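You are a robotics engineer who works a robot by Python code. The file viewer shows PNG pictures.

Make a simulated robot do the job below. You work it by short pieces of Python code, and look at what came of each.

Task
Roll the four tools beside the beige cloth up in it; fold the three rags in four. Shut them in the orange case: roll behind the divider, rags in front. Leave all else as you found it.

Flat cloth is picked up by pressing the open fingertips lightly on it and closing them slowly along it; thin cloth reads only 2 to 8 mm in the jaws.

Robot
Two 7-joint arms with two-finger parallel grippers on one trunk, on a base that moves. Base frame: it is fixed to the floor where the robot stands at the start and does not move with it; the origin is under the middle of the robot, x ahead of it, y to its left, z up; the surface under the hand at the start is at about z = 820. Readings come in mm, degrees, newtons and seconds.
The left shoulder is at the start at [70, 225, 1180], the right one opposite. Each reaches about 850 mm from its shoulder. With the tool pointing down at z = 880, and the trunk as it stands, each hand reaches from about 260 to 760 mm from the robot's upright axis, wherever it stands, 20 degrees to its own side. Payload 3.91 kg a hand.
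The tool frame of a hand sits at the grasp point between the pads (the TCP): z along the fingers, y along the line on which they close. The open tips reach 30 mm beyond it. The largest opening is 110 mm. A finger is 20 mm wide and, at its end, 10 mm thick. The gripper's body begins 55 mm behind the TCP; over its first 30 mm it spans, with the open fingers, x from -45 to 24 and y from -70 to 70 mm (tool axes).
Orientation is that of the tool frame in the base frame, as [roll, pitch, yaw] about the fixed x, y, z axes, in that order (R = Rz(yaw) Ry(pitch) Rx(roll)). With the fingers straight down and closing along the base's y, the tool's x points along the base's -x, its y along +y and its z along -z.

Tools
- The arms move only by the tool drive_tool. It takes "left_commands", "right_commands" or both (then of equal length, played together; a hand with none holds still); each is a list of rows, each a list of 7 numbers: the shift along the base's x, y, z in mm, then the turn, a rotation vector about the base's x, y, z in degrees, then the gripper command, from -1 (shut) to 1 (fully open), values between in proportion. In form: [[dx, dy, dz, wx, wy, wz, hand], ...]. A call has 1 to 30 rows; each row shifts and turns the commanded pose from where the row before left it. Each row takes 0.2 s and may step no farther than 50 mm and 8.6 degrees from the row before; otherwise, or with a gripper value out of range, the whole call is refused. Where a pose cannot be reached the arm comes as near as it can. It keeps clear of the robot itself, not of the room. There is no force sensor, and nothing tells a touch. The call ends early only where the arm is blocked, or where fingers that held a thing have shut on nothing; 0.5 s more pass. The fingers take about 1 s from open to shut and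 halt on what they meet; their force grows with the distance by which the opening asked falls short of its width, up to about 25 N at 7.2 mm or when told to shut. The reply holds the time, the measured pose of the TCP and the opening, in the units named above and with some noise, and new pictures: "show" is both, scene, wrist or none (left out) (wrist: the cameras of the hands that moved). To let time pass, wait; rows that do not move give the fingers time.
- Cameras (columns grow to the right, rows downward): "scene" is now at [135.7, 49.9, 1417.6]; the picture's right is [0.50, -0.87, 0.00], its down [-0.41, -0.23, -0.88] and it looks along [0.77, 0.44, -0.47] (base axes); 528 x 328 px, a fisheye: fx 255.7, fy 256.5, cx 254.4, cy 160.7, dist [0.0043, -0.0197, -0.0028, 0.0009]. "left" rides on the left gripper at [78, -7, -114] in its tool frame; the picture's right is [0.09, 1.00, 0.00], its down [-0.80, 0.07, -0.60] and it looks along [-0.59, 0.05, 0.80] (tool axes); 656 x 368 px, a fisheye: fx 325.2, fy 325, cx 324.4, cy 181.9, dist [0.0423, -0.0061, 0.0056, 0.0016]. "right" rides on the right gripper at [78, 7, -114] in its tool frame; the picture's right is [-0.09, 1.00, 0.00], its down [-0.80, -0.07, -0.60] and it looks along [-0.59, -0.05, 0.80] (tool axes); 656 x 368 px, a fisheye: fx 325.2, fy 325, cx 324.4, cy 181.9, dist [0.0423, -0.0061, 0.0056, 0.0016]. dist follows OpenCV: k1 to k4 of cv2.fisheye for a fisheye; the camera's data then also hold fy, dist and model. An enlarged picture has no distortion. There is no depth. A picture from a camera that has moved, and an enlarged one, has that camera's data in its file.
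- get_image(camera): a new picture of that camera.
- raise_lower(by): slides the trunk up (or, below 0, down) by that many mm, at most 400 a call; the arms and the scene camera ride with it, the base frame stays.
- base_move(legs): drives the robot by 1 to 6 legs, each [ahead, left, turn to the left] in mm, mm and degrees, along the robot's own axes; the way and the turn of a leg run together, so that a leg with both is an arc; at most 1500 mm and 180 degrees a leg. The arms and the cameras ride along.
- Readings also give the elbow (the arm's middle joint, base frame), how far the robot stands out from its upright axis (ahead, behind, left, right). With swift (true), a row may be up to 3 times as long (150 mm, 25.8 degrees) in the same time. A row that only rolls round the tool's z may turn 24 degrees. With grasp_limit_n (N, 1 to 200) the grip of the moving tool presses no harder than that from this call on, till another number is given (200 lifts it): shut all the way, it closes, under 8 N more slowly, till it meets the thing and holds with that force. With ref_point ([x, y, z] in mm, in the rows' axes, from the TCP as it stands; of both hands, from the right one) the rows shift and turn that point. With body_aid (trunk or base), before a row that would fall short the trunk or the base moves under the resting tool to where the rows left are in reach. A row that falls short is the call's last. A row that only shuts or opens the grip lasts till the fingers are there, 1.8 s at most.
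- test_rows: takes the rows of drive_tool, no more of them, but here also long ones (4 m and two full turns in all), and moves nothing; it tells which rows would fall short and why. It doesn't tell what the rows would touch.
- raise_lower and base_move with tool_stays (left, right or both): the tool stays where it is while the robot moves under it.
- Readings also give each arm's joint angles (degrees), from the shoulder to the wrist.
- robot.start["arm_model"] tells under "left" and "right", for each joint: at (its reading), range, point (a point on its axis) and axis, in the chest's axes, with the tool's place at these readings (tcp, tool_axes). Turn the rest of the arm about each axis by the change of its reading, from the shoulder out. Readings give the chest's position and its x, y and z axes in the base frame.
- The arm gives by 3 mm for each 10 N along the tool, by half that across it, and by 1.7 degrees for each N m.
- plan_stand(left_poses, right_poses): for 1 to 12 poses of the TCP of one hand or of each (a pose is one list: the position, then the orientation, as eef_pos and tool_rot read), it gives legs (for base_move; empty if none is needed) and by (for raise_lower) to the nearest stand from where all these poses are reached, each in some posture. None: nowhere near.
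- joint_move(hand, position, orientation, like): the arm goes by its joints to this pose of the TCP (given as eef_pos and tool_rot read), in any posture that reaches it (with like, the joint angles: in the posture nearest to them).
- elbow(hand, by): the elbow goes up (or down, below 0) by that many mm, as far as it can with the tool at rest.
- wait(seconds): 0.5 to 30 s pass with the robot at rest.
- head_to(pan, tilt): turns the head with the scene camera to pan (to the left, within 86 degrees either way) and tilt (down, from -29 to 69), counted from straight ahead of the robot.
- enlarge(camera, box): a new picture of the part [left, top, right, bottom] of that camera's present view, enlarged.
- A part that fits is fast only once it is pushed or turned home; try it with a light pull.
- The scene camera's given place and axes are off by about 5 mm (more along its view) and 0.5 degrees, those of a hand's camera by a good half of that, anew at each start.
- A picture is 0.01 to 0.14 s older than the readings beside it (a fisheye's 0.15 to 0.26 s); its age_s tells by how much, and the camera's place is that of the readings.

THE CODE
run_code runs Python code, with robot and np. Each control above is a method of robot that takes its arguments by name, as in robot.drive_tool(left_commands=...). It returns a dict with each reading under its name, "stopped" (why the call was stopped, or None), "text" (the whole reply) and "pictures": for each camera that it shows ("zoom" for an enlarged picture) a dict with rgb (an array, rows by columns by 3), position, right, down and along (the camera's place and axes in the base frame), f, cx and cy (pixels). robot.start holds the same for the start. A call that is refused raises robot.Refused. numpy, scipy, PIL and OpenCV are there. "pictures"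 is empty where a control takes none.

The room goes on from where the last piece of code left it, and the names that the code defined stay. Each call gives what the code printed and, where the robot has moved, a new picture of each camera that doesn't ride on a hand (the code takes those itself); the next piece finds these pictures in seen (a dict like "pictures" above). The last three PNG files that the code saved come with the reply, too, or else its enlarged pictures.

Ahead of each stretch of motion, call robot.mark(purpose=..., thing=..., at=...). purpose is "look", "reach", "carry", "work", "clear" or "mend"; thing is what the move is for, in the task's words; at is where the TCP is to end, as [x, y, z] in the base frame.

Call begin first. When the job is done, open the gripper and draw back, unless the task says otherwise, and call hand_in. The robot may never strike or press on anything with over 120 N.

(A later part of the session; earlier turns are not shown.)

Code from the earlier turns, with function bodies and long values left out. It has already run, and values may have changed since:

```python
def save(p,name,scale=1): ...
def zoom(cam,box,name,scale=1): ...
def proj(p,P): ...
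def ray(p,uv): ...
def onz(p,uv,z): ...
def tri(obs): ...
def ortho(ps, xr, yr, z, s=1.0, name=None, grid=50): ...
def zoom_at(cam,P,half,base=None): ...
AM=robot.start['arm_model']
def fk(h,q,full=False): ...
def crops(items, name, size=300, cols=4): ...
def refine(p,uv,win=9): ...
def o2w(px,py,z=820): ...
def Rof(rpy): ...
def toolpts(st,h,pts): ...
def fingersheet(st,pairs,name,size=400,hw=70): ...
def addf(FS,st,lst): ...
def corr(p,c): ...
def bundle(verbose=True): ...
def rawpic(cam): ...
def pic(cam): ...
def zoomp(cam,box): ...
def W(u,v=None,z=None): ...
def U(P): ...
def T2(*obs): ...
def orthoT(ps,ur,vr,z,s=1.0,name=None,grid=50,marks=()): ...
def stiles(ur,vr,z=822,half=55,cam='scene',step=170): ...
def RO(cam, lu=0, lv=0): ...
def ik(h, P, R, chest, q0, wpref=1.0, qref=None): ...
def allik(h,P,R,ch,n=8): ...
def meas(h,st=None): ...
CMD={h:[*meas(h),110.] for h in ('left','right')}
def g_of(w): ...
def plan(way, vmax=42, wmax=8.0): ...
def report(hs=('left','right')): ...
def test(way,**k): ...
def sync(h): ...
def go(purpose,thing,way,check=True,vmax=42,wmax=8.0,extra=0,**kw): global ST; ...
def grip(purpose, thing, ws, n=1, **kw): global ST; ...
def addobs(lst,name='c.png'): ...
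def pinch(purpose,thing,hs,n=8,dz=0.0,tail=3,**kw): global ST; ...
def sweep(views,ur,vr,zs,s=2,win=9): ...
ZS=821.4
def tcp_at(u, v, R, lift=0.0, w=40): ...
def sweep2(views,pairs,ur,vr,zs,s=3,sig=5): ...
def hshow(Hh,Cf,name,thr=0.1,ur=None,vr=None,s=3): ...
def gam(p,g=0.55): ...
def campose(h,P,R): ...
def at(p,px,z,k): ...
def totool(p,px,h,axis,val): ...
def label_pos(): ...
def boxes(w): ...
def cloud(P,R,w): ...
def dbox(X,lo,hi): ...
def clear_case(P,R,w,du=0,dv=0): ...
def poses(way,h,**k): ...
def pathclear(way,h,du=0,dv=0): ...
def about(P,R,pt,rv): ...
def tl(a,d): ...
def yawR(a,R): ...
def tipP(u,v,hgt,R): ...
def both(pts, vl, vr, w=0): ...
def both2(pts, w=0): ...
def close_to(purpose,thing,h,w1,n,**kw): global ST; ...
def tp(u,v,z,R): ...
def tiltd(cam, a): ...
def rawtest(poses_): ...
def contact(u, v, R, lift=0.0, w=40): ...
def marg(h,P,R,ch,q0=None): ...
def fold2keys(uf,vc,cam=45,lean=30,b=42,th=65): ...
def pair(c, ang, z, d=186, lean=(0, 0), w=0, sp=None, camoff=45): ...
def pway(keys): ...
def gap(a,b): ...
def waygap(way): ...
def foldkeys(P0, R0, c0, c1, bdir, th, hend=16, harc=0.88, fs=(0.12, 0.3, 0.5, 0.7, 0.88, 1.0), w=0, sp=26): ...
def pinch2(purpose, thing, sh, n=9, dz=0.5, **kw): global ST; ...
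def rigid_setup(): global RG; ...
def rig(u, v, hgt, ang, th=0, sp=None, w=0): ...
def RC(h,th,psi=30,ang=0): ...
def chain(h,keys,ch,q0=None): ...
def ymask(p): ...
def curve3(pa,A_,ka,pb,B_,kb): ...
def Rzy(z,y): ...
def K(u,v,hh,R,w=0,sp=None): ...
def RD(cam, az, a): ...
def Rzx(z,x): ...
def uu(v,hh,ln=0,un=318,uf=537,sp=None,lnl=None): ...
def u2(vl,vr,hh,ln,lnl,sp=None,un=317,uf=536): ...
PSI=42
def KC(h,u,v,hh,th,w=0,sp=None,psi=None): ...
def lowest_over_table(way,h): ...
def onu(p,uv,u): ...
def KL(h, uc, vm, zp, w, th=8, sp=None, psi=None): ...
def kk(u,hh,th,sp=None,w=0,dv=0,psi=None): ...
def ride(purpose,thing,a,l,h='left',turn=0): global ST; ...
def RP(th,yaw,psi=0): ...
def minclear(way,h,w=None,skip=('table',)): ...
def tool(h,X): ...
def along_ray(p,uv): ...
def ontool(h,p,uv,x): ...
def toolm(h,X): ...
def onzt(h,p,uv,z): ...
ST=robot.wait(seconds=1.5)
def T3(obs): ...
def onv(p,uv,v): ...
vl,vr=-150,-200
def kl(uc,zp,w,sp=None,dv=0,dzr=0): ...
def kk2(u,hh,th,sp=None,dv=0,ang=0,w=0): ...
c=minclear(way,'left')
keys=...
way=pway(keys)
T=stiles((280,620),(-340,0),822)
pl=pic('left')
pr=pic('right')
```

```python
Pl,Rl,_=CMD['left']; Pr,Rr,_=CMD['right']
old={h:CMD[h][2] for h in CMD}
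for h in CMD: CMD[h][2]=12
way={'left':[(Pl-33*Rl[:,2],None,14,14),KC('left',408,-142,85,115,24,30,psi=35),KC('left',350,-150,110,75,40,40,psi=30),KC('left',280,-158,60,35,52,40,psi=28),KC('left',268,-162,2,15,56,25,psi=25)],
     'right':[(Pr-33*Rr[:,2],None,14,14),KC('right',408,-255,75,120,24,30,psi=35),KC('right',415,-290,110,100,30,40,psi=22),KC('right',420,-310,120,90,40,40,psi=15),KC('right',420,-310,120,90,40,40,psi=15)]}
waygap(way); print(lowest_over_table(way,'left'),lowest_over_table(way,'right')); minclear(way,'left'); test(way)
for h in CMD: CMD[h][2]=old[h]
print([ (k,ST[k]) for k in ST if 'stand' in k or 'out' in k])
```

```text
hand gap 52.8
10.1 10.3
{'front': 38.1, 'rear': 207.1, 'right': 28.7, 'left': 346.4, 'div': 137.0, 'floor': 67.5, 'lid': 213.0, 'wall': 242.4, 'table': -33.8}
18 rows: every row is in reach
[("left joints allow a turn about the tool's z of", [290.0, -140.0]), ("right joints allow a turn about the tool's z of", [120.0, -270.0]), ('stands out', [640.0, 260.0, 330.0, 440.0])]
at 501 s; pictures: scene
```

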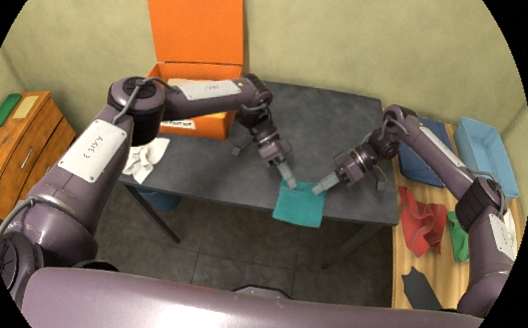

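```python
grip('clear','teal rag',{'left':12,'right':12})
go('clear','teal rag',way,extra=1)
T=stiles((280,620),(-340,0),822)
orthoT(T,(250,530),(-320,-40),822,s=3,name='o.png',grid=20)
zl=zoomp('left',[200,0,450,250]); save(zl,'zl.png'); pr=pic('right'); save(pr,'r.png',1.5)
```

```text
left: at [ 411.1 -146.8  858.5] err [1.3 0.9 1.8] roterr [ 0.  -0.2 -0. ] width 11.8 q [78, 9, -114, 49, -60, 64, 58] elbow [ 298.  117. 1167.]
right: at [ 400.7 -236.3  857.6] err [0.3 1.1 0.9] roterr [-0.1 -0.3 -0. ] width 11.8 q [62, 31, -77, 59, -83, 37, 44] elbow [ 246. -502. 1112.]
t 501.3 chest z 1234.1 stopped: None
18 rows: every row is in reach
left: at [ 242.8 -148.7  831.7] err [1.1 0.6 1.3] roterr [ 0.1 -0.2 -0.2] width 55.9 q [26, 28, -122, 106, 84, -21, -62] elbow [117. 212. 986.]
right: at [ 419.5 -317.3  972. ] err [-0.5  0.4  1.6] roterr [ 0.4 -0.1 -0.1] width 40.7 q [97, 52, -101, 104, -72, 12, 54] elbow [ 209. -586. 1257.]
t 506.9 chest z 1235.2 stopped: None
at 507 s; pictures: scene, o.png, zl.png, r.png
```

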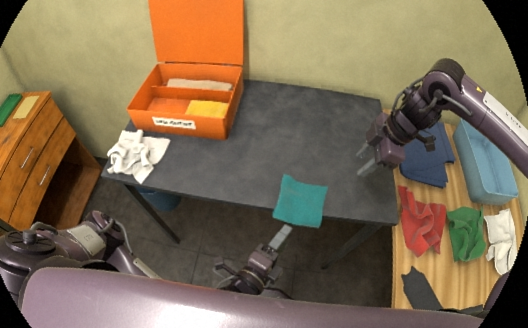

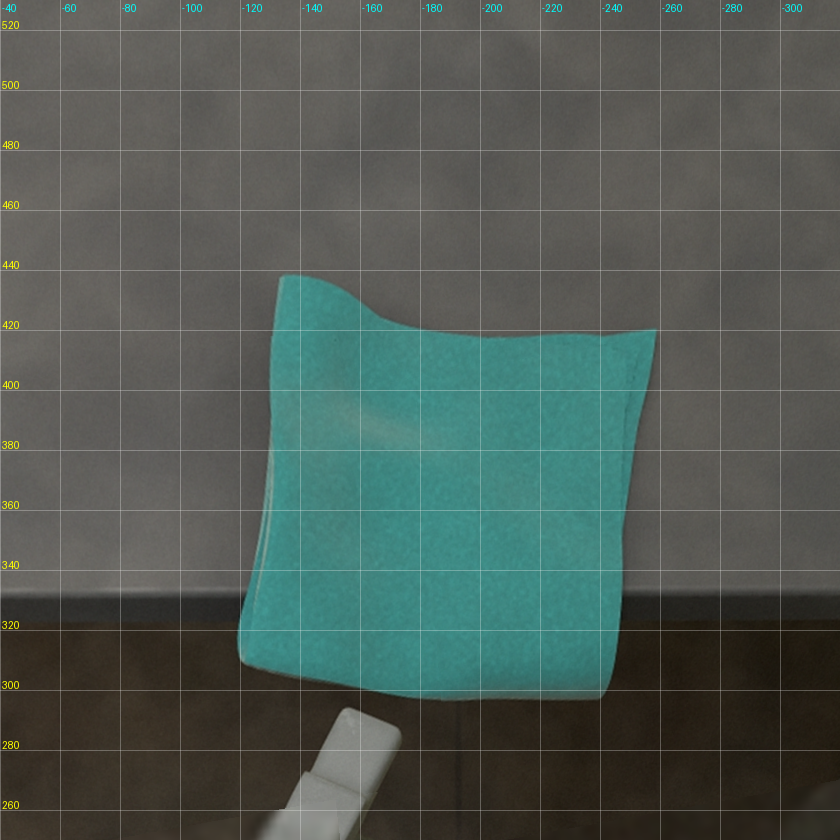

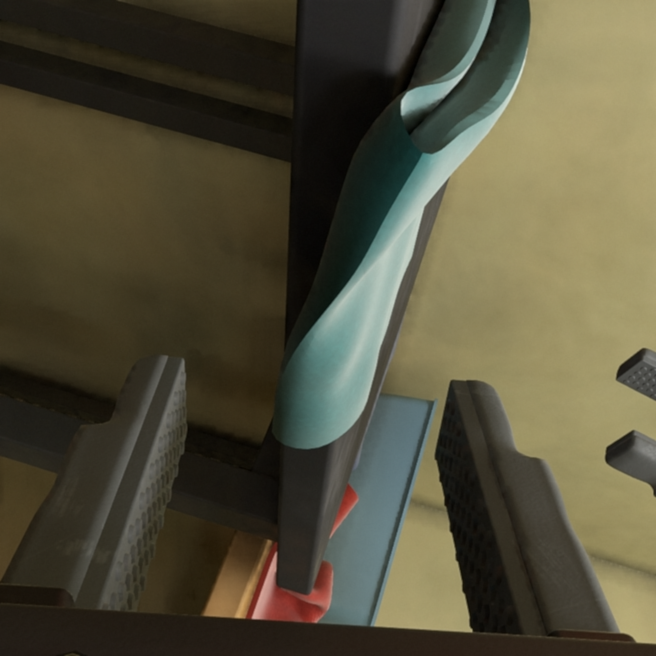

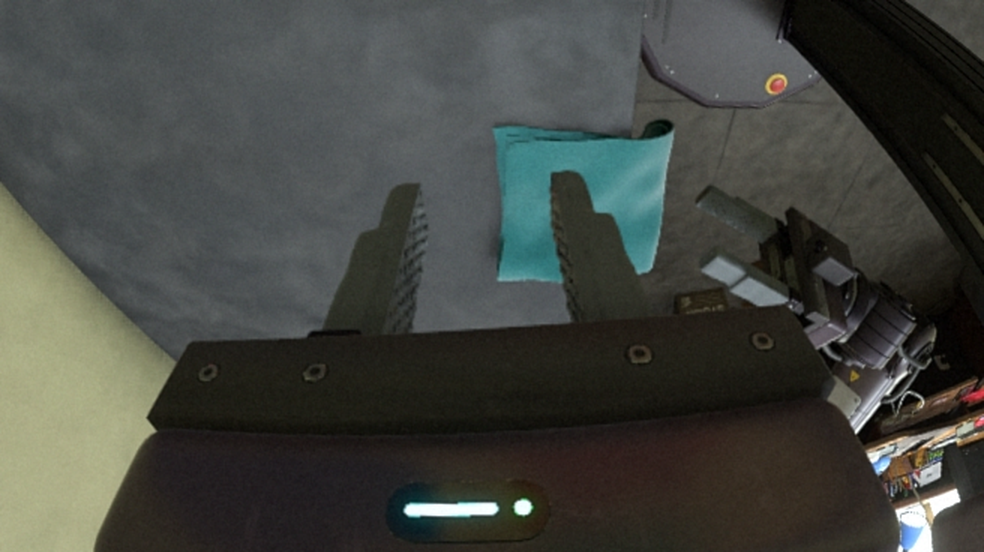

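```python
way={'left':[KL('left',300,-180,792,58,th=12,sp=16,psi=12),KL('left',327,-186,793,56,th=12,sp=12,psi=8),KL('left',328.5,-186,808,42,th=12,sp=8,psi=8),KL('left',330,-186,819.3,10,th=12,sp=5,psi=8)]}
print(lowest_over_table(way,'left'))
go('reach','teal rag',way)
grip('reach','teal rag',{'left':0})
zl=zoomp('left',[200,0,450,250]); save(zl,'zl.png'); zr=zoom_at('right',W(350,-185,822),110); save(zr,'zr.png')
```

```text
3.0
8 rows: every row is in reach
left: at [ 301.6 -181.2  831.9] err [1.  0.6 1.2] roterr [-0.1 -0.3 -0.3] width 6.5 q [4, 14, -89, 93, 77, -14, -77] elbow [ 29. 138. 940.]
t 509.1 chest z 1235.2 stopped: None
left: at [ 302.2 -181.1  832.4] err [1.6 0.7 1.7] roterr [ 0.  -0.1 -0.3] width 4.6 q [4, 14, -89, 93, 77, -14, -77] elbow [ 29. 138. 940.]
t 509.7 chest z 1235.2 stopped: None
at 510 s; pictures: scene, zl.png, zr.png
```

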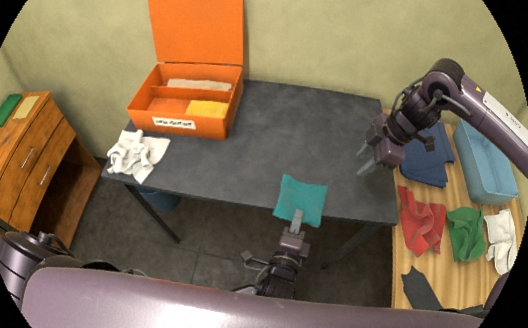

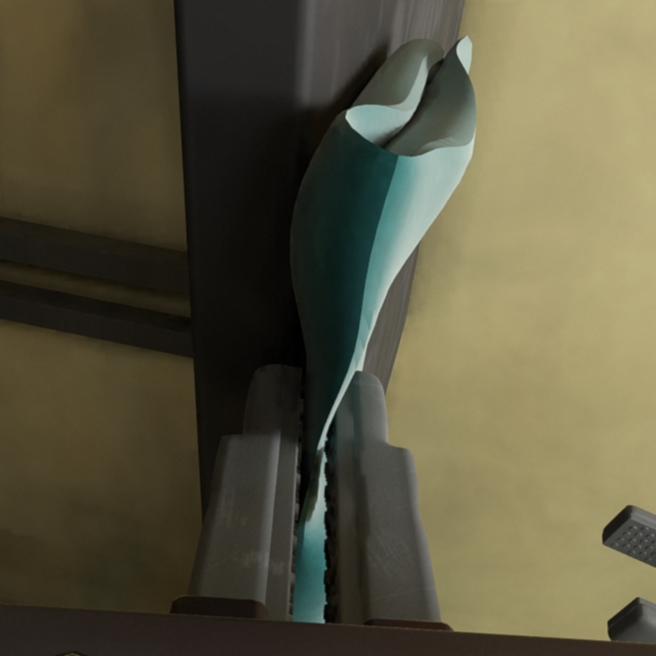

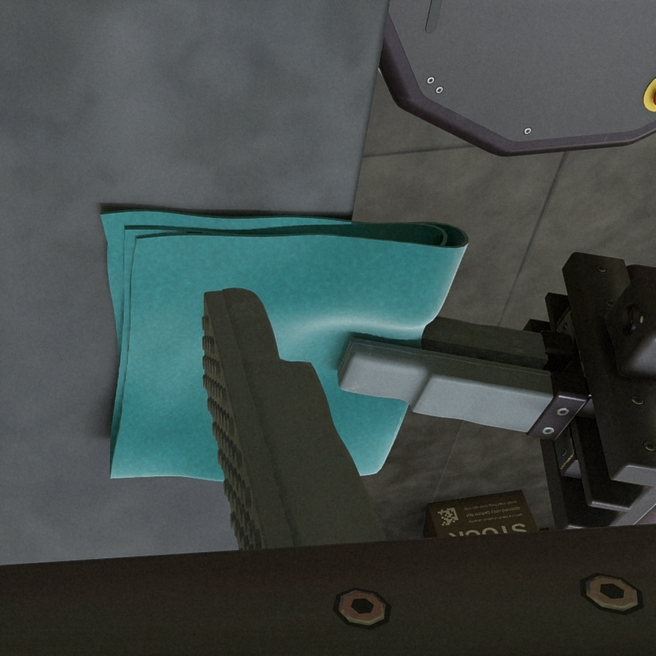

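```python
ch=U(ST['chest position']); print(ch)
lift=[K(338,-178,40,RP(22,-16),0,16),K(375,-110,115,RP(38,-42),0,30),K(425,-20,185,RP(56,-66),0,34)]
for dch in ([140,0,0],[140,60,0],[120,100,0],[100,140,0]):
    c2=ch+dch
    for name,lay in (('flip',[K(604,250,190,RP(95,-90)),K(604,335,150,RP(120,-90)),K(604,335,100,RP(128,-90)),K(604,300,62,RP(128,-90)),K(604,255,19,RP(128,-90)),K(604,215,70,RP(128,-90))]),
                 ('plain',[K(604,180,175,RP(52,-90)),K(604,235,95,RP(55,-90)),K(604,280,55,RP(70,-90)),K(604,314,22,RP(88,-90))])):
        ks=[(k[0]+dch,k[1]) for k in lift]+[(k[0],k[1]) for k in lay]
        print(dch,name,chain('left',ks,c2))
print([clear_case(k[0],k[1],3,-2,-3) for k in [K(604,335,150,RP(120,-90)),K(604,335,100,RP(128,-90)),K(604,255,19,RP(128,-90))]])
```

```text
[ -58.50749372 -140.00215419 1235.2       ]
Traceback (most recent call last):
  File "code208", line 9, in <module>
    print(dch,name,chain('left',ks,c2))
                   ~~~~~^^^^^^^^^^^^^^
  File "code120", line 8, in chain
    q,e,el=ik(h,P,R,np.array(ch,float),q); m=np.minimum(q-rg[:,0],rg[:,1]-q)
           ~~^^^^^^^^^^^^^^^^^^^^^^^^^^^^
  File "code12", line 8, in ik
    Rc=Rot.from_euler('z',chest[3],degrees=True).as_matrix(); Pc=Rc.T@(np.array(P,float)-chest[:3]); Rr=Rc.T@R
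                          ~~~~~^^^
IndexError: index 3 is out of bounds for axis 0 with size 3
at 510 s; pictures: none, as the robot has not moved
```

```python
ch=np.r_[U(ST['chest position']),0]
for dch in ([140,0,0],[140,60,0],[120,100,0],[100,140,0]):
    c2=ch+[*dch,0]
    for name,lay in (('flip',[K(604,250,190,RP(95,-90)),K(604,335,150,RP(120,-90)),K(604,335,100,RP(128,-90)),K(604,300,62,RP(128,-90)),K(604,255,19,RP(128,-90)),K(604,215,70,RP(128,-90))]),
                 ('plain',[K(604,180,175,RP(52,-90)),K(604,235,95,RP(55,-90)),K(604,280,55,RP(70,-90)),K(604,314,22,RP(88,-90))])):
        ks=[(k[0]+dch,k[1]) for k in lift]+[(k[0],k[1]) for k in lay]
        print(dch,name,chain('left',ks,c2))
for k in [K(604,335,150,RP(120,-90)),K(604,335,100,RP(128,-90)),K(604,255,19,RP(128,-90))]: print(clear_case(k[0],k[1],3,-2,-3))
```

```text
[140, 0, 0] flip 29@4 11@4 27@5 6@5 3@5 4@5 5@5 6@5 4@3
[140, 0, 0] plain 29@4 11@4 27@5 16@5 18@5 16@5 15@5
[140, 60, 0] flip 29@4 11@4 27@5 9@5 4@3 4@3 6@5 6@5 3@3
[140, 60, 0] plain 29@4 11@4 27@5 20@5 21@5 18@5 16@5
[120, 100, 0] flip 29@4 11@4 27@5 11@5 4@3 3@3 5@3 5@5 3@3
[120, 100, 0] plain 29@4 11@4 27@5 23@5 23@5 20@5 16@5
[100, 140, 0] flip 29@4 11@4 27@5 12@5 4@3 3@3 4@5 2@5 2@5
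[100, 140, 0] plain 29@4 11@4 27@5 25@5 25@5 21@5 17@5
{'front': 83.0, 'rear': 162.2, 'right': 213.9, 'left': 66.8, 'div': 109.4, 'floor': 141.6, 'lid': 96.0, 'wall': 129.0, 'table': 146.2}
{'front': 64.5, 'rear': 109.6, 'right': 171.1, 'left': 33.6, 'div': 76.2, 'floor': 90.3, 'lid': 86.2, 'wall': 129.0, 'table': 94.9}
{'front': 33.0, 'rear': 67.2, 'right': 69.4, 'left': 111.9, 'div': 43.7, 'floor': 9.3, 'lid': 74.0, 'wall': 129.0, 'table': 13.9}
at 510 s; pictures: none, as the robot has not moved
```

```python
way={'left':lift}; print(lowest_over_table(way,'left')); assert minclear(way,'left')>20
go('carry','teal rag',way)
ride('carry','teal rag',140,0)
report()
ps=pic('scene'); pl=pic('left'); save(pl,'l.png',1.5); save(ps,'s.png',2)
```

```text
4.1
{'front': 135.3, 'rear': 342.1, 'right': 135.3, 'left': 328.4, 'div': 284.5, 'floor': 205.5, 'lid': 309.9, 'wall': 336.4, 'table': -18.4}
11 rows: every row is in reach
left: at [ 419.8   -4.4 1032. ] err [1.7 0.2 0.7] roterr [-0.2  0.  -0.3] width 4.6 q [65, 58, -56, 115, -74, 2, -14] elbow [ 168.  333. 1173.]
t 513.1 chest z 1235.1 stopped: None
None chest [  85.9 -137.9 1235.1] moved [143.4  -0.3  -0.8]
left: at [ 563.2   -4.7 1031.2] err [1.7 0.2 0.7] roterr [-0.2  0.  -0.3] width 4.6 q [65, 58, -56, 114, -74, 2, -14] elbow [ 311.  333. 1173.]
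right: at [ 562.2 -316.2  971. ] err [-0.4  1.5  1.3] roterr [ 0.3 -0.1 -0.1] width 40.7 q [97, 52, -101, 104, -72, 12, 54] elbow [ 351. -586. 1258.]
t 515.2 chest z 1235.1 stopped: None
at 516 s; pictures: scene, l.png, s.png
```

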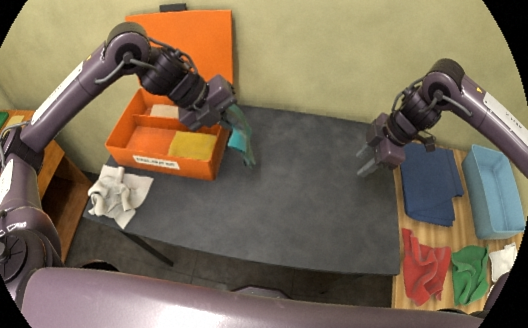

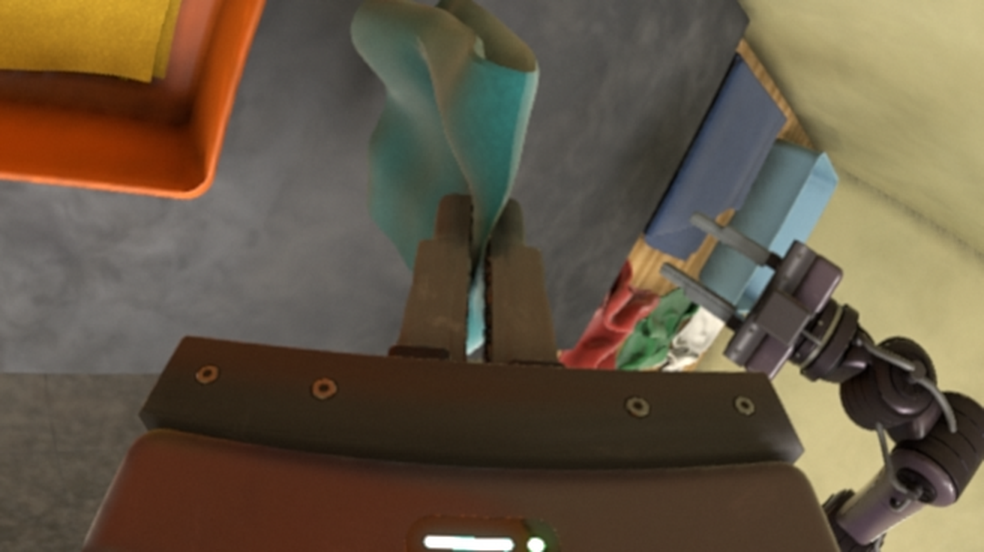

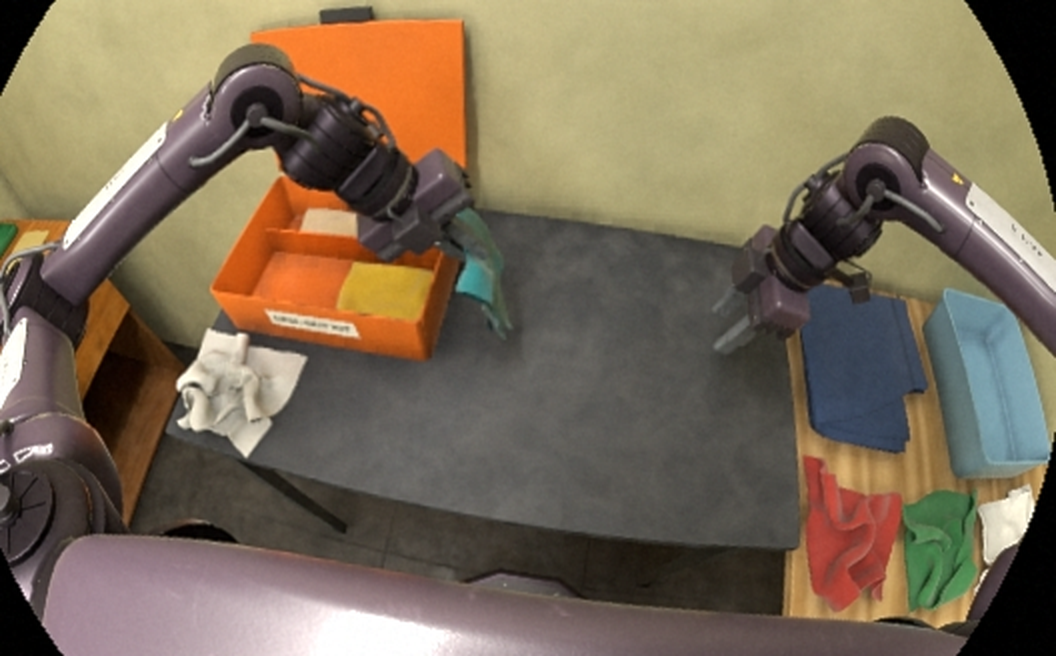

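```python
zs=zoomp('scene',[205,90,285,180]); save(zs,'zs.png')
zr=zoom_at('right',W(565,-25,960),70); save(zr,'zr.png')
T=stiles((500,720),(30,400),826)
orthoT(T,(490,720),(20,410),826,s=2.5,name='o.png',grid=20)
```

```text
at 516 s; pictures: zs.png, zr.png, o.png
```

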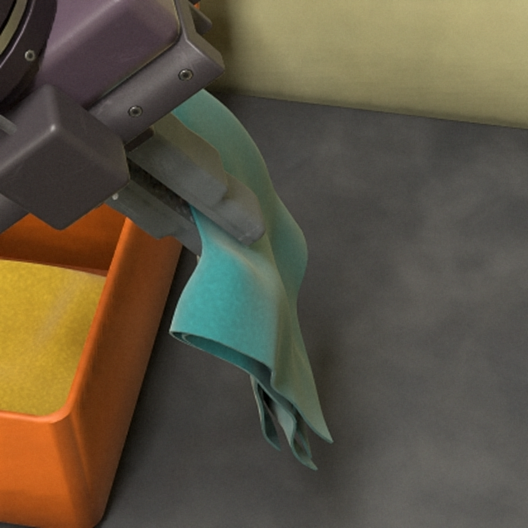

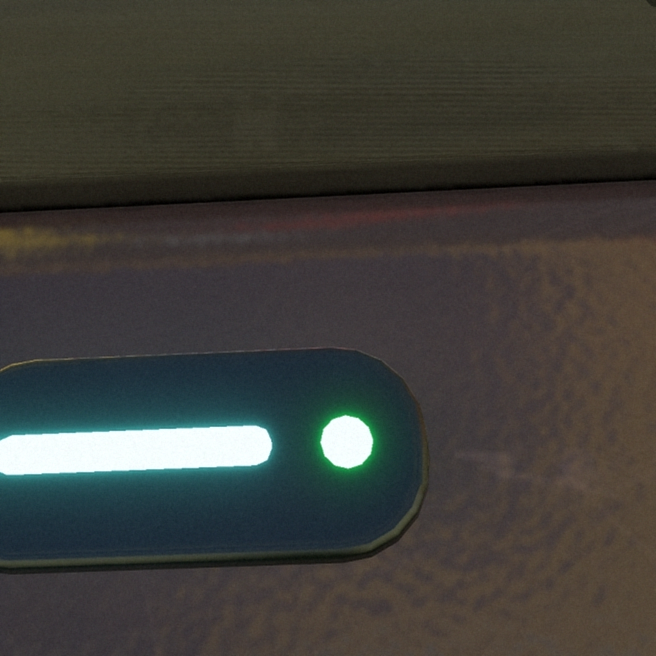

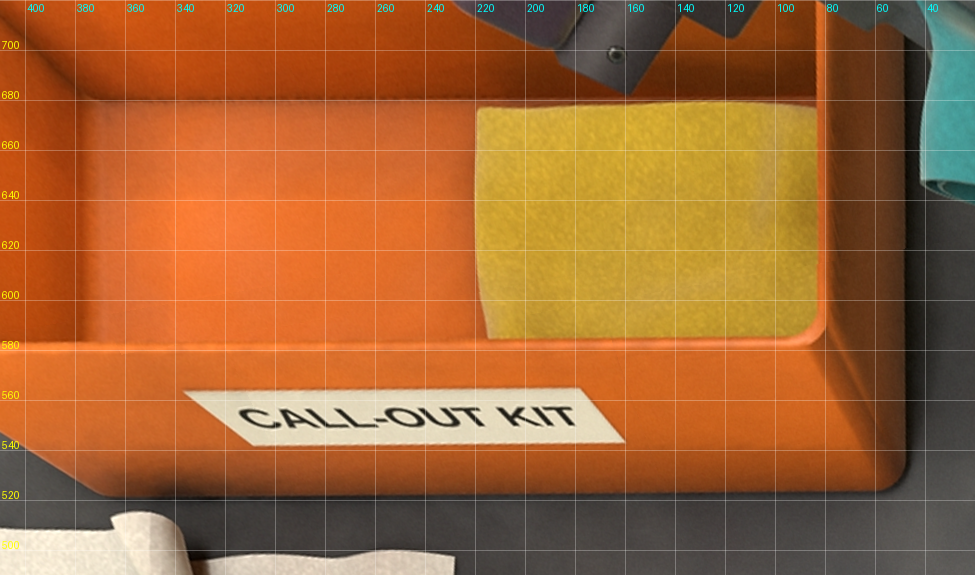

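```python
way={'left':[K(592,50,208,RP(55,-80),0,36),K(604,165,198,RP(52,-90),0,40),K(604,238,145,RP(52,-90),0,30),K(604,250,106,RP(52,-90),0,18)]}
assert minclear(way,'left')>15
go('carry','teal rag',way,extra=2)
pl=pic('left'); save(pl,'l.png',1.5)
zs=zoom_at('scene',W(604,240,880),50); save(zs,'zs.png')
```

```text
{'front': 68.0, 'rear': 114.4, 'right': 97.8, 'left': 50.3, 'div': 79.1, 'floor': 96.3, 'lid': 87.1, 'wall': 129.0, 'table': 100.9}
11 rows: every row is in reach
left: at [604.5 270.1 952. ] err [0.5 1.7 1. ] roterr [-0.4  0.2 -0.1] width 4.6 q [101, 57, -124, 59, -68, 56, -85] elbow [ 324.  331. 1257.]
t 518.5 chest z 1234.6 stopped: None
at 519 s; pictures: scene, l.png, zs.png
```

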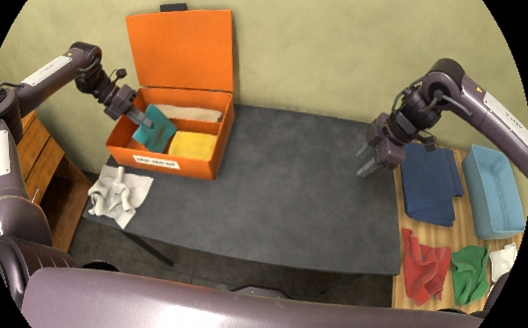

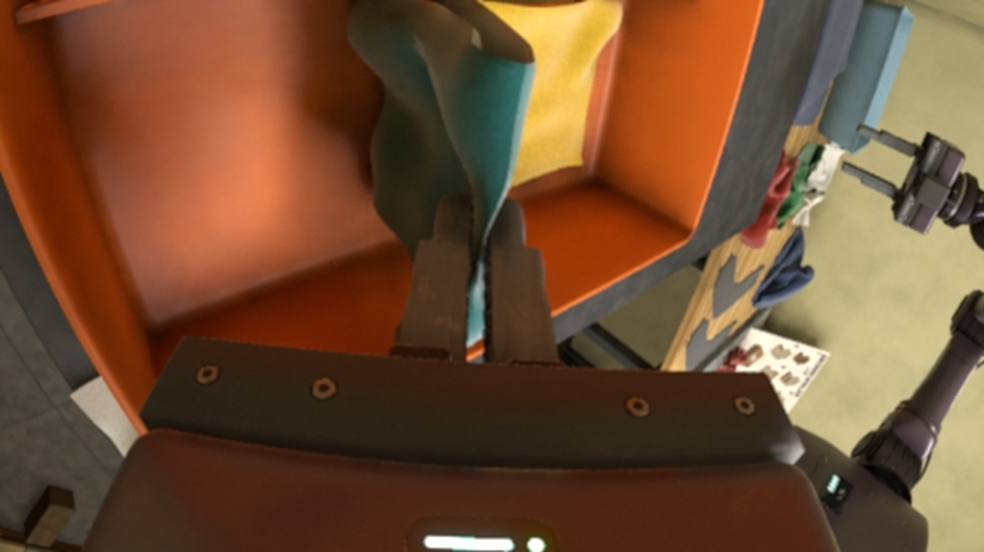

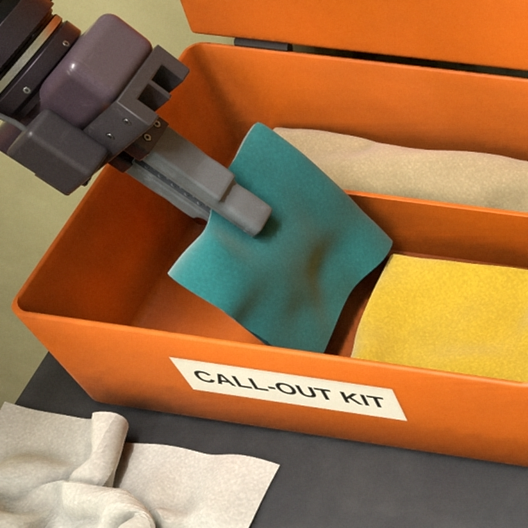

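```python
def onu(p,uv,u):
    o,d=along_ray(p,uv); return (o+d*(u-o[0])/d[0]).round(1)
for u in (655,665,675): print(onu(zs,(392,243),u),onu(zs,(258,124),u))
for u in (590,604): print(onu(zs,(345,300),u))
print(onu(zs,(168,273),545),onu(zs,(168,273),555))
way={'left':[K(604,257,86,RP(55,-90),0,10),K(604,280,60,RP(68,-90),0,12),K(604,300,38,RP(80,-90),0,12),K(604,311,23,RP(87,-90),0,10)]}
minclear(way,'left'); test(way)
```

```text
[655.  199.5 866.1] [655.  258.3 964.4]
[665.  206.7 853.4] [665.  266.8 953.9]
[675.  213.9 840.7] [675.  275.4 943.5]
[590.  202.  884.3]
[604.  213.9 864.1]
[545.  269.5 950.6] [555.  281.2 936.3]
{'front': 40.3, 'rear': 84.1, 'right': 190.5, 'left': 9.1, 'div': 67.0, 'floor': 19.8, 'lid': 80.6, 'wall': 129.0, 'table': 24.4}
9 rows: every row is in reach
at 519 s; pictures: scene
```

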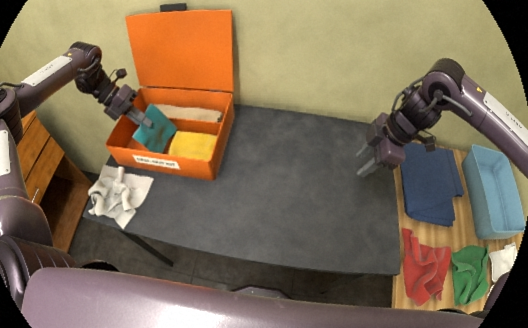

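```python
way={'left':[K(603,268,97,RP(53,-90),0,12),K(603,274,76,RP(57,-90),0,10),K(603,291,54,RP(70,-90),0,11),K(603,306,36,RP(82,-90),0,10),K(603,315,24,RP(88,-90),0,9)]}
assert minclear(way,'left')>7
go('carry','teal rag',way,extra=1)
pl=pic('left'); save(pl,'l.png',1.5)
zs=zoom_at('scene',W(604,260,860),45); save(zs,'zs.png')
```

```text
{'front': 40.4, 'rear': 85.9, 'right': 200.1, 'left': 10.4, 'div': 68.0, 'floor': 21.0, 'lid': 81.8, 'wall': 129.7, 'table': 25.6}
9 rows: every row is in reach
left: at [603.8 317.2 876.5] err [0.8 1.1 1.1] roterr [-0.4  0.2 -0.2] width 4.2 q [98, 56, -123, 69, -66, 16, -76] elbow [ 331.  327. 1248.]
t 521.7 chest z 1235.1 stopped: None
at 522 s; pictures: scene, l.png, zs.png
```

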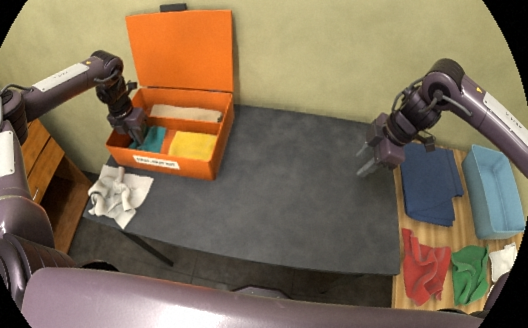

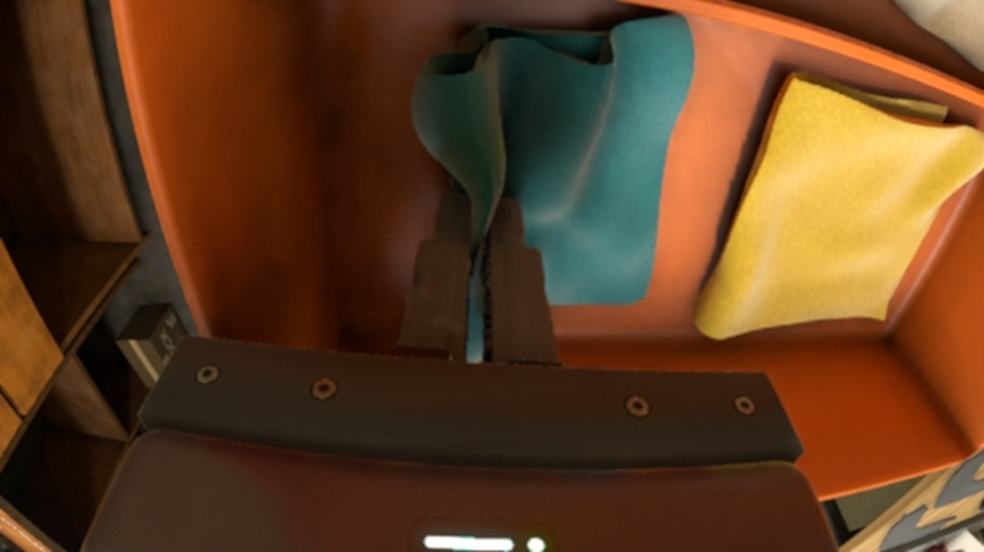

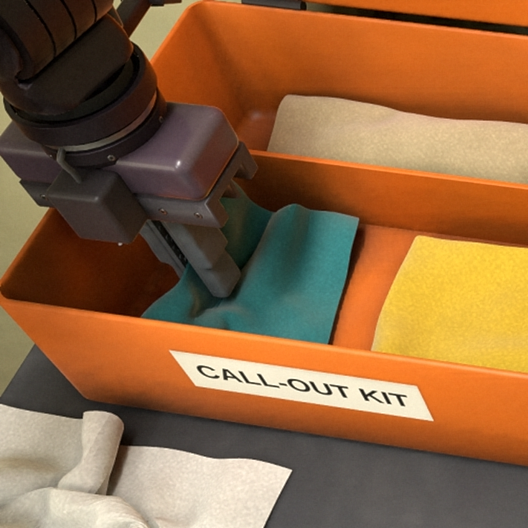

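```python
way={'left':[K(603,323,22,RP(86,-90),0,6)]}
assert minclear(way,'left')>6
go('carry','teal rag',way)
grip('clear','teal rag',{'left':18})
way={'left':[K(603,331,40,RP(80,-90),20,10),K(603,340,72,RP(76,-90),22,16),K(595,340,135,RP(74,-84),26,26)]}
assert minclear(way,'left')>6
go('clear','teal rag',way,extra=1)
pl=pic('left'); save(pl,'l.png',1.5)
zs=zoom_at('scene',W(604,230,840),50); save(zs,'zs.png')
T=stiles((310,540),(200,460),822,step=130)
orthoT(T,(300,540),(200,470),822,s=3.5,name='o.png',grid=20)
```

```text
{'front': 38.7, 'rear': 84.0, 'right': 214.1, 'left': 6.6, 'div': 68.0, 'floor': 18.6, 'lid': 81.3, 'wall': 130.0, 'table': 23.2}
2 rows: every row is in reach
left: at [603.1 325.7 874.8] err [0.1 0.6 1.5] roterr [-0.1  0.  -0.1] width 4.2 q [97, 56, -123, 66, -65, 18, -78] elbow [ 328.  329. 1246.]
t 523.1 chest z 1235.1 stopped: None
left: at [603.3 326.4 874.6] err [0.3 1.3 1.3] roterr [-0.2  0.1 -0.1] width 18.2 q [97, 56, -123, 66, -65, 18, -78] elbow [ 329.  328. 1246.]
t 523.6 chest z 1235.0 stopped: None
{'front': 41.7, 'rear': 86.7, 'right': 227.4, 'left': 2.0, 'div': 68.0, 'floor': 23.5, 'lid': 82.0, 'wall': 130.0, 'table': 28.1}
Traceback (most recent call last):
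  File "code215", line 7, in <module>
    assert minclear(way,'left')>6
           ^^^^^^^^^^^^^^^^^^^^^^
AssertionError
at 524 s; pictures: scene
```

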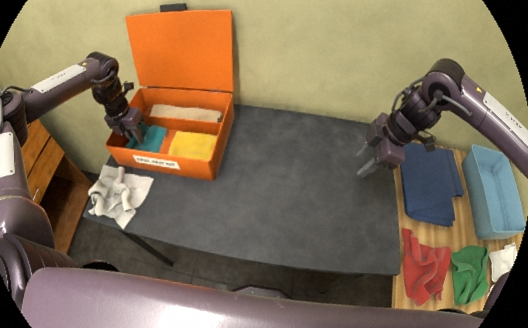

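```python
way={'left':[K(603,327,45,RP(87,-90),18,12),K(603,336,80,RP(84,-90),20,18),K(595,340,140,RP(78,-84),26,26)]}
assert minclear(way,'left')>6
go('clear','teal rag',way,extra=1)
pl=pic('left'); save(pl,'l.png',1.5)
zs=zoom_at('scene',W(604,230,840),50); save(zs,'zs.png')
T=stiles((310,540),(200,460),822,step=130)
orthoT(T,(300,540),(200,470),822,s=3.5,name='o.png',grid=20)
```

```text
{'front': 44.3, 'rear': 89.5, 'right': 220.9, 'left': 13.4, 'div': 68.0, 'floor': 26.9, 'lid': 82.7, 'wall': 130.0, 'table': 31.5}
7 rows: every row is in reach
left: at [595.2 347.5 992.5] err [0.9 1.3 1.8] roterr [-0.4  0.1 -0.3] width 26.2 q [110, 62, -120, 63, -82, 26, -84] elbow [ 301.  343. 1280.]
t 525.8 chest z 1235.1 stopped: None
at 526 s; pictures: scene, l.png, zs.png, o.png
```

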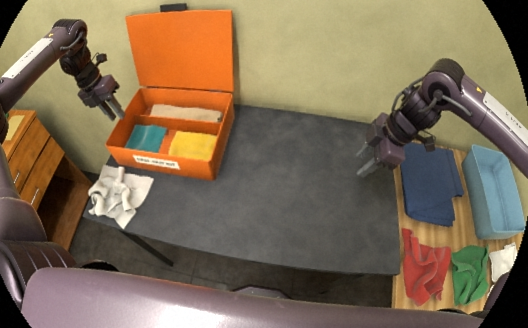

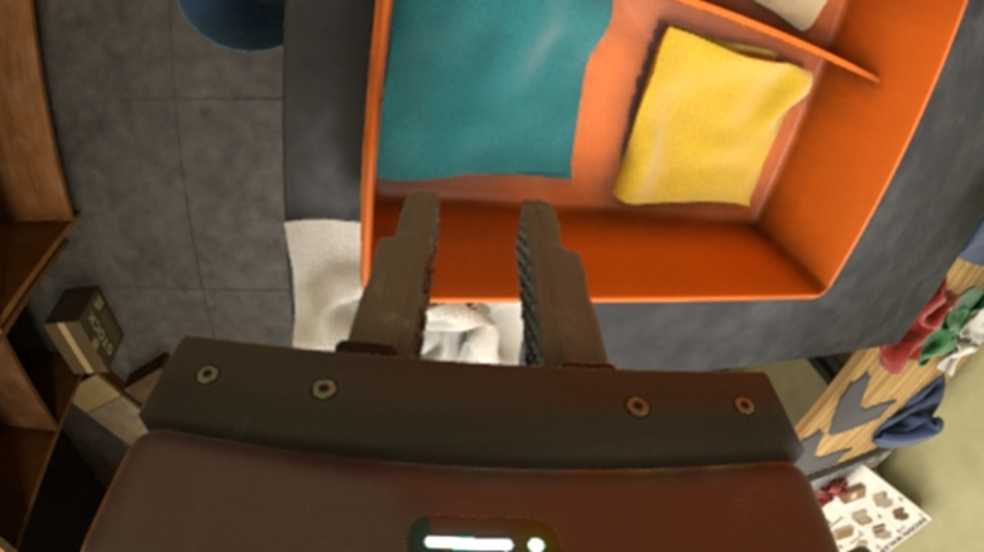

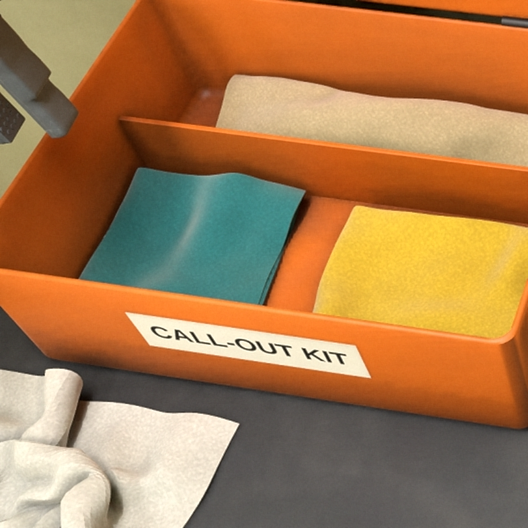

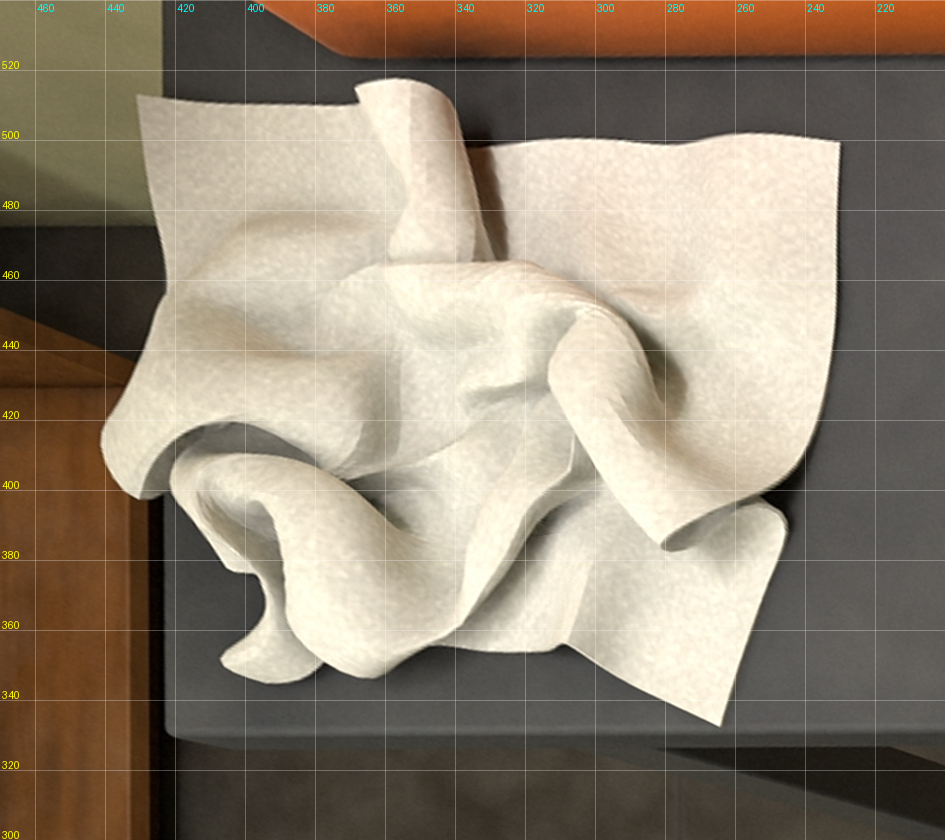

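```python
def KU(u,v,zu,w,th=6,yaw=-19,sp=None):
    R=RP(th,yaw); s=1 if R[2,1]>0 else -1
    return (np.array([u,v,zu])-R@np.array([0,s*w/2,30]),R,w,sp)
def KD(u,v,zl,w,th=6,yaw=-19,sp=None):
    R=RP(th,yaw); s=-1 if R[2,1]>0 else 1
    return (np.array([u,v,zl])-R@np.array([0,s*w/2,30]),R,w,sp)
print(RP(6,-19).round(2))
ch=np.r_[U(ST['chest position']),0]
for dch in ([-120,0,0],[-120,40,0]):
    c2=ch+[*dch,0]
    ks=[(CMD['left'][0]+dch,CMD['left'][1])]+[k[:2] for k in [K(380,310,120,RP(52,-52)),K(305,285,60,RP(25,-28)),KU(305,284,832,50),KU(359,266,830,50),KU(328,277,818,50),K(345,270,60,RP(30,-25)),K(380,200,200,RP(55,-50)),K(400,0,300,RP(70,-80))]]
    print(dch,chain('left',ks,c2))
```

```text
[[ 0.33  0.1   0.94]
 [ 0.95 -0.03 -0.32]
 [ 0.    0.99 -0.1 ]]
[-120, 0, 0] 7@5 42@2 31@5 22@5 28@5 27@5 30@4 20@4 15@5
[-120, 40, 0] 7@5 35@4 29@4 21@5 28@5 26@5 24@4 15@4 18@5
at 526 s; pictures: none, as the robot has not moved
```

```python
ride('reach','white rag',-120,0)
way={'left':[K(375,312,118,RP(52,-54),40,40),K(300,290,62,RP(26,-30),54,34),KU(304,285,836,56,sp=20)]}
print(lowest_over_table(way,'left')); assert minclear(way,'left')>20
go('reach','white rag',way,extra=1)
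pl=pic('left'); save(pl,'l.png',1.5)
zl=zoomp('left',[220,0,440,200]); save(zl,'zl.png')
T=stiles((290,420),(200,330),822,step=130)
orthoT(T,(270,420),(200,350),822,s=5,name='o.png',grid=20)
```

```text
None chest [ -36.8 -137.4 1235.1] moved [-122.1   -0.2    0. ]
30.6
{'front': 66.1, 'rear': 276.4, 'right': 268.3, 'left': 68.1, 'div': 224.7, 'floor': 139.9, 'lid': 248.4, 'wall': 280.0, 'table': -59.0}
14 rows: left hand would fall short: row 13, 14 (row 13: joint 2, 3 at its end (1 is at the shoulder); short by 20.0 mm and 5.0 degrees; another posture of the arm reaches the last pose; with body_aid the robot looks for a place from which the rows are in reach)
Traceback (most recent call last):
  File "code218", line 5, in <module>
    go('reach','white rag',way,extra=1)
    ~~^^^^^^^^^^^^^^^^^^^^^^^^^^^^^^^^^
  File "code15", line 63, in go
    if check and not test(way,vmax=vmax,wmax=wmax): raise RuntimeError('out of reach')
                                                    ^^^^^^^^^^^^^^^^^^^^^^^^^^^^^^^^^^
RuntimeError: out of reach
at 528 s; pictures: scene
```

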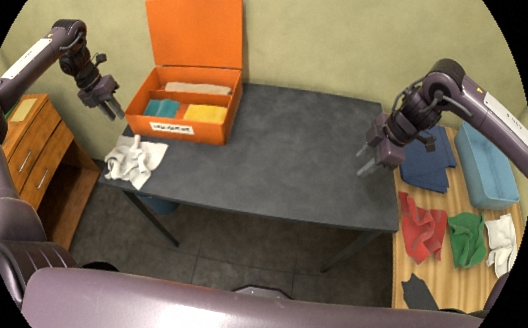

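```python
print(AM['left']['range'])
ch=np.r_[U(ST['chest position']),0]; q0=np.array(ST['left_joint angles'],float); print(q0)
q=q0
for k in [K(375,312,118,RP(52,-54)),K(300,290,62,RP(26,-30)),KU(304,285,836,56),KU(359,266,830,50)]:
    q,e,el=ik('left',k[0],k[1],ch,q); print(q.round(),round(e,1),el.round())
```

```text
[[-66.0, 170.0], [-23.0, 147.0], [-147.0, 147.0], [2.0, 144.0], [-84.0, 84.0], [-115.0, 115.0], [-172.0, 172.0]]
[ 110.    61.4 -119.7   63.4  -81.9   26.   -83.6]
[ 48. 104. -68. 100. -44.  35. -45.] 0.0 [  -4.  381. 1277.]
[  8. 106. -89. 108.  51.  25. -16.] 0.0 [  21.  379. 1300.]
[-41.  66. -34.  84.  63.  34. -18.] 0.0 [ -43.  356. 1128.]
[-29.  67. -40.  85.  56.  29. -21.] 0.0 [ -20.  356. 1115.]
at 528 s; pictures: none, as the robot has not moved
```

```python
k=KU(304,285,836,56)
for m,q,el in allik('left',k[0],k[1],ch): print(round(m),q.round(),el.round())
for name,ks in {
 'a':[K(400,300,120,RP(40,-40),40,30),K(310,285,62,RP(15,-22),54,24),KU(304,285,836,56,sp=14)],
 'b':[K(400,250,130,RP(55,-25),40,30),K(310,260,62,RP(26,-19),54,24),KU(304,285,836,56,sp=14)],
 'c':[K(400,310,130,RP(30,-60),40,30),K(310,290,62,RP(10,-40),54,24),KU(304,285,836,56,sp=14)],
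 'd':[K(400,310,130,RP(70,-15),40,30),K(310,290,62,RP(35,-10),54,24),KU(304,285,836,56,sp=14)]}.items():
    print(name,end=' '); test({'left':ks+[KU(359,266,830,50,sp=20)]})
```

```text
25 [-41.  19.  38.  87. -49.  40. -85.] [-141.  195. 1014.]
21 [-41.  66. -34.  84.  63.  34. -18.] [ -43.  356. 1128.]
14 [148. 110. 132.  82.  70.  29. -14.] [ -21.  361. 1129.]
a 21 rows: left hand would fall short: row 15, 16, 17, 18, 19, 20, 21 (row 15: joint 2, 3 at its end (1 is at the shoulder); short by 19.0 mm and 2.0 degrees; another posture of the arm reaches the last pose; with body_aid the robot looks for a place from which the rows are in reach)
b 23 rows: left hand would fall short: row 16, 17, 18, 19, 20, 21, 22, 23 (row 16: joint 2, 3 at its end (1 is at the shoulder); short by 6.0 mm and 1.0 degrees; another posture of the arm reaches the last pose; with body_aid the robot looks for a place from which the rows are in reach)
c 21 rows: left hand would fall short: row 16, 17, 18, 19, 20, 21 (row 16: joint 2, 3 at its end (1 is at the shoulder); short by 12.0 mm and 3.0 degrees; another posture of the arm reaches the last pose; with body_aid the robot looks for a place from which the rows are in reach)
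d 24 rows: left hand would fall short: row 18, 19, 20, 21, 22, 23, 24 (row 18: joint 2, 3 at its end (1 is at the shoulder); short by 13.0 mm and 4.0 degrees; another posture of the arm reaches the last pose; with body_aid the robot looks for a place from which the rows are in reach)
at 528 s; pictures: scene
```

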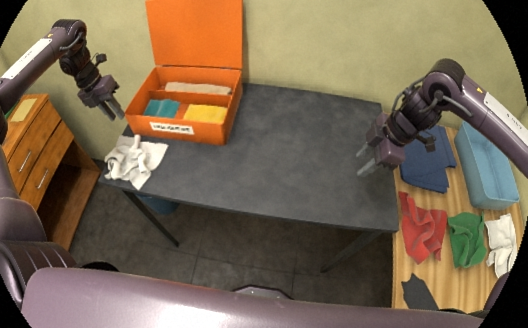

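```python
def jpath(h,qa,qb,ch,w=26,n=12):
    for f in np.linspace(0,1,n+1):
        q=qa+(qb-qa)*f; T,A,pts,_=fk(h,q,True); P=T+ch[:3]
        X=cloud(P,A,w); c=clear_case(P,A,w,-2,-3)
        print(round(f,2),P.round(),'z',A[:,2].round(2),'case',min(v for k,v in c.items() if k!='table'),'table',round(float(dbox(X,(333,-467,795),(830,426,850))),1),'elbow',(pts[3]+ch[:3]).round())
kk_=K(290,290,50,RP(22,-26))
for m,q,el in allik('left',kk_[0],kk_[1],ch):
    print(round(m),q.round(),el.round()); jpath('left',q0,q,ch,n=8)
```

```text
23 [  7. 101. -94. 105.  61.  23. -15.] [  24.  384. 1272.]
0.0 [474. 344. 998.] z [ 0.03 -0.21 -0.98] case 60.7 table 113.6 elbow [ 183.  340. 1282.]
0.12 [474. 332. 910.] z [ 0.12 -0.28 -0.95] case 31.3 table 23.7 elbow [ 167.  353. 1245.]
0.25 [458. 317. 841.] z [ 0.22 -0.35 -0.91] case 18.2 table -27.4 elbow [ 143.  363. 1218.]
0.38 [431. 305. 796.] z [ 0.33 -0.41 -0.85] case 26.7 table -27.5 elbow [ 113.  372. 1202.]
0.5 [398. 297. 774.] z [ 0.44 -0.45 -0.78] case 77.1 table -27.5 elbow [  83.  379. 1197.]
0.62 [361. 294. 774.] z [ 0.56 -0.46 -0.69] case 132.7 table -26.6 elbow [  56.  383. 1205.]
0.75 [326. 296. 794.] z [ 0.67 -0.45 -0.59] case 162.2 table -14.8 elbow [  35.  385. 1222.]
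0.88 [293. 300. 832.] z [ 0.76 -0.43 -0.49] case 192.0 table 3.0 elbow [  24.  386. 1245.]
1.0 [265. 302. 883.] z [ 0.83 -0.41 -0.37] case 219.9 table 44.0 elbow [  24.  384. 1272.]
18 [-48.  22.  51. 105. -61.  23. -72.] [-162.  213. 1043.]
0.0 [474. 344. 998.] z [ 0.03 -0.21 -0.98] case 60.7 table 113.6 elbow [ 183.  340. 1282.]
0.12 [493. 216. 950.] z [-0.03 -0.38 -0.92] case 17.8 table 63.2 elbow [ 212.  324. 1235.]
0.25 [481.  95. 918.] z [-0.09 -0.59 -0.8 ] case 11.6 table 30.0 elbow [ 222.  308. 1174.]
0.38 [458.   4. 913.] z [-0.1  -0.79 -0.61] case 21.5 table 25.2 elbow [ 207.  292. 1108.]
0.5 [443. -37. 922.] z [-0.02 -0.92 -0.38] case 24.5 table 38.7 elbow [ 165.  277. 1047.]
0.62 [436. -17. 926.] z [ 0.18 -0.97 -0.19] case 9.3 table 29.7 elbow [  98.  262. 1002.]
0.75 [418.  58. 911.] z [ 0.45 -0.89 -0.11] case 59.7 table 9.5 elbow [ 14. 247. 983.]
0.88 [364. 173. 885.] z [ 0.7  -0.69 -0.19] case 125.8 table -0.6 elbow [-77. 231. 996.]
1.0 [265. 302. 883.] z [ 0.83 -0.41 -0.37] case 219.9 table 44.0 elbow [-162.  213. 1043.]
14 [148.  78. 118. 104.  70.  18. -11.] [  61.  382. 1269.]
0.0 [474. 344. 998.] z [ 0.03 -0.21 -0.98] case 60.7 table 113.6 elbow [ 183.  340. 1282.]
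0.12 [ 615.  251. 1265.] z [ 0.68 -0.45 -0.58] case 179.4 table 381.3 elbow [ 168.  345. 1300.]
0.25 [ 520.  220. 1617.] z [ 0.78 -0.58  0.23] case 272.8 table 667.9 elbow [ 147.  351. 1314.]
0.38 [ 187.  269. 1834.] z [ 0.21 -0.5   0.84] case 595.7 table 808.6 elbow [ 122.  359. 1321.]
0.5 [-213.  362. 1757.] z [-0.6  -0.29  0.75] case 877.6 table 850.0 elbow [  98.  366. 1318.]
0.62 [-443.  435. 1415.] z [-0.99 -0.12  0.02] case 891.2 table 771.9 elbow [  78.  373. 1308.]
0.75 [-370.  442. 1018.] z [-0.64 -0.12 -0.76] case 759.7 table 605.3 elbow [  66.  378. 1294.]
0.88 [-61. 384. 806.] z [ 0.19 -0.26 -0.95] case 533.8 table 345.2 elbow [  61.  381. 1280.]
1.0 [265. 302. 883.] z [ 0.83 -0.41 -0.37] case 219.9 table 44.0 elbow [  61.  382. 1269.]
at 528 s; pictures: none, as the robot has not moved
```

```python
robot.mark(purpose='reach',thing='white rag',at=[round(float(x),1) for x in W(KU(304,285,836,56)[0])])
ST=robot.elbow(hand='left',by=-140); report(['left'])
way={'left':[K(375,312,118,RP(52,-54),40,40),K(300,290,62,RP(26,-30),54,34),KU(304,285,836,56,sp=20)]}
test({'left':way['left']+[KU(359,266,830,50,sp=20),KU(328,277,818,50),K(345,270,60,RP(30,-25)),K(380,200,200,RP(55,-50)),K(400,0,300,RP(70,-80))]})
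```

```text
left: at [473.6 347.2 992.3] err [1.3 1.2 1.6] roterr [-0.4  0.1 -0.4] width 26.2 q [108, 62, -117, 63, -83, 25, -84] elbow [ 179.  344. 1276.]
t 528.3 chest z 1234.8 stopped: None
31 rows: every row is in reach
at 528 s; pictures: scene
```

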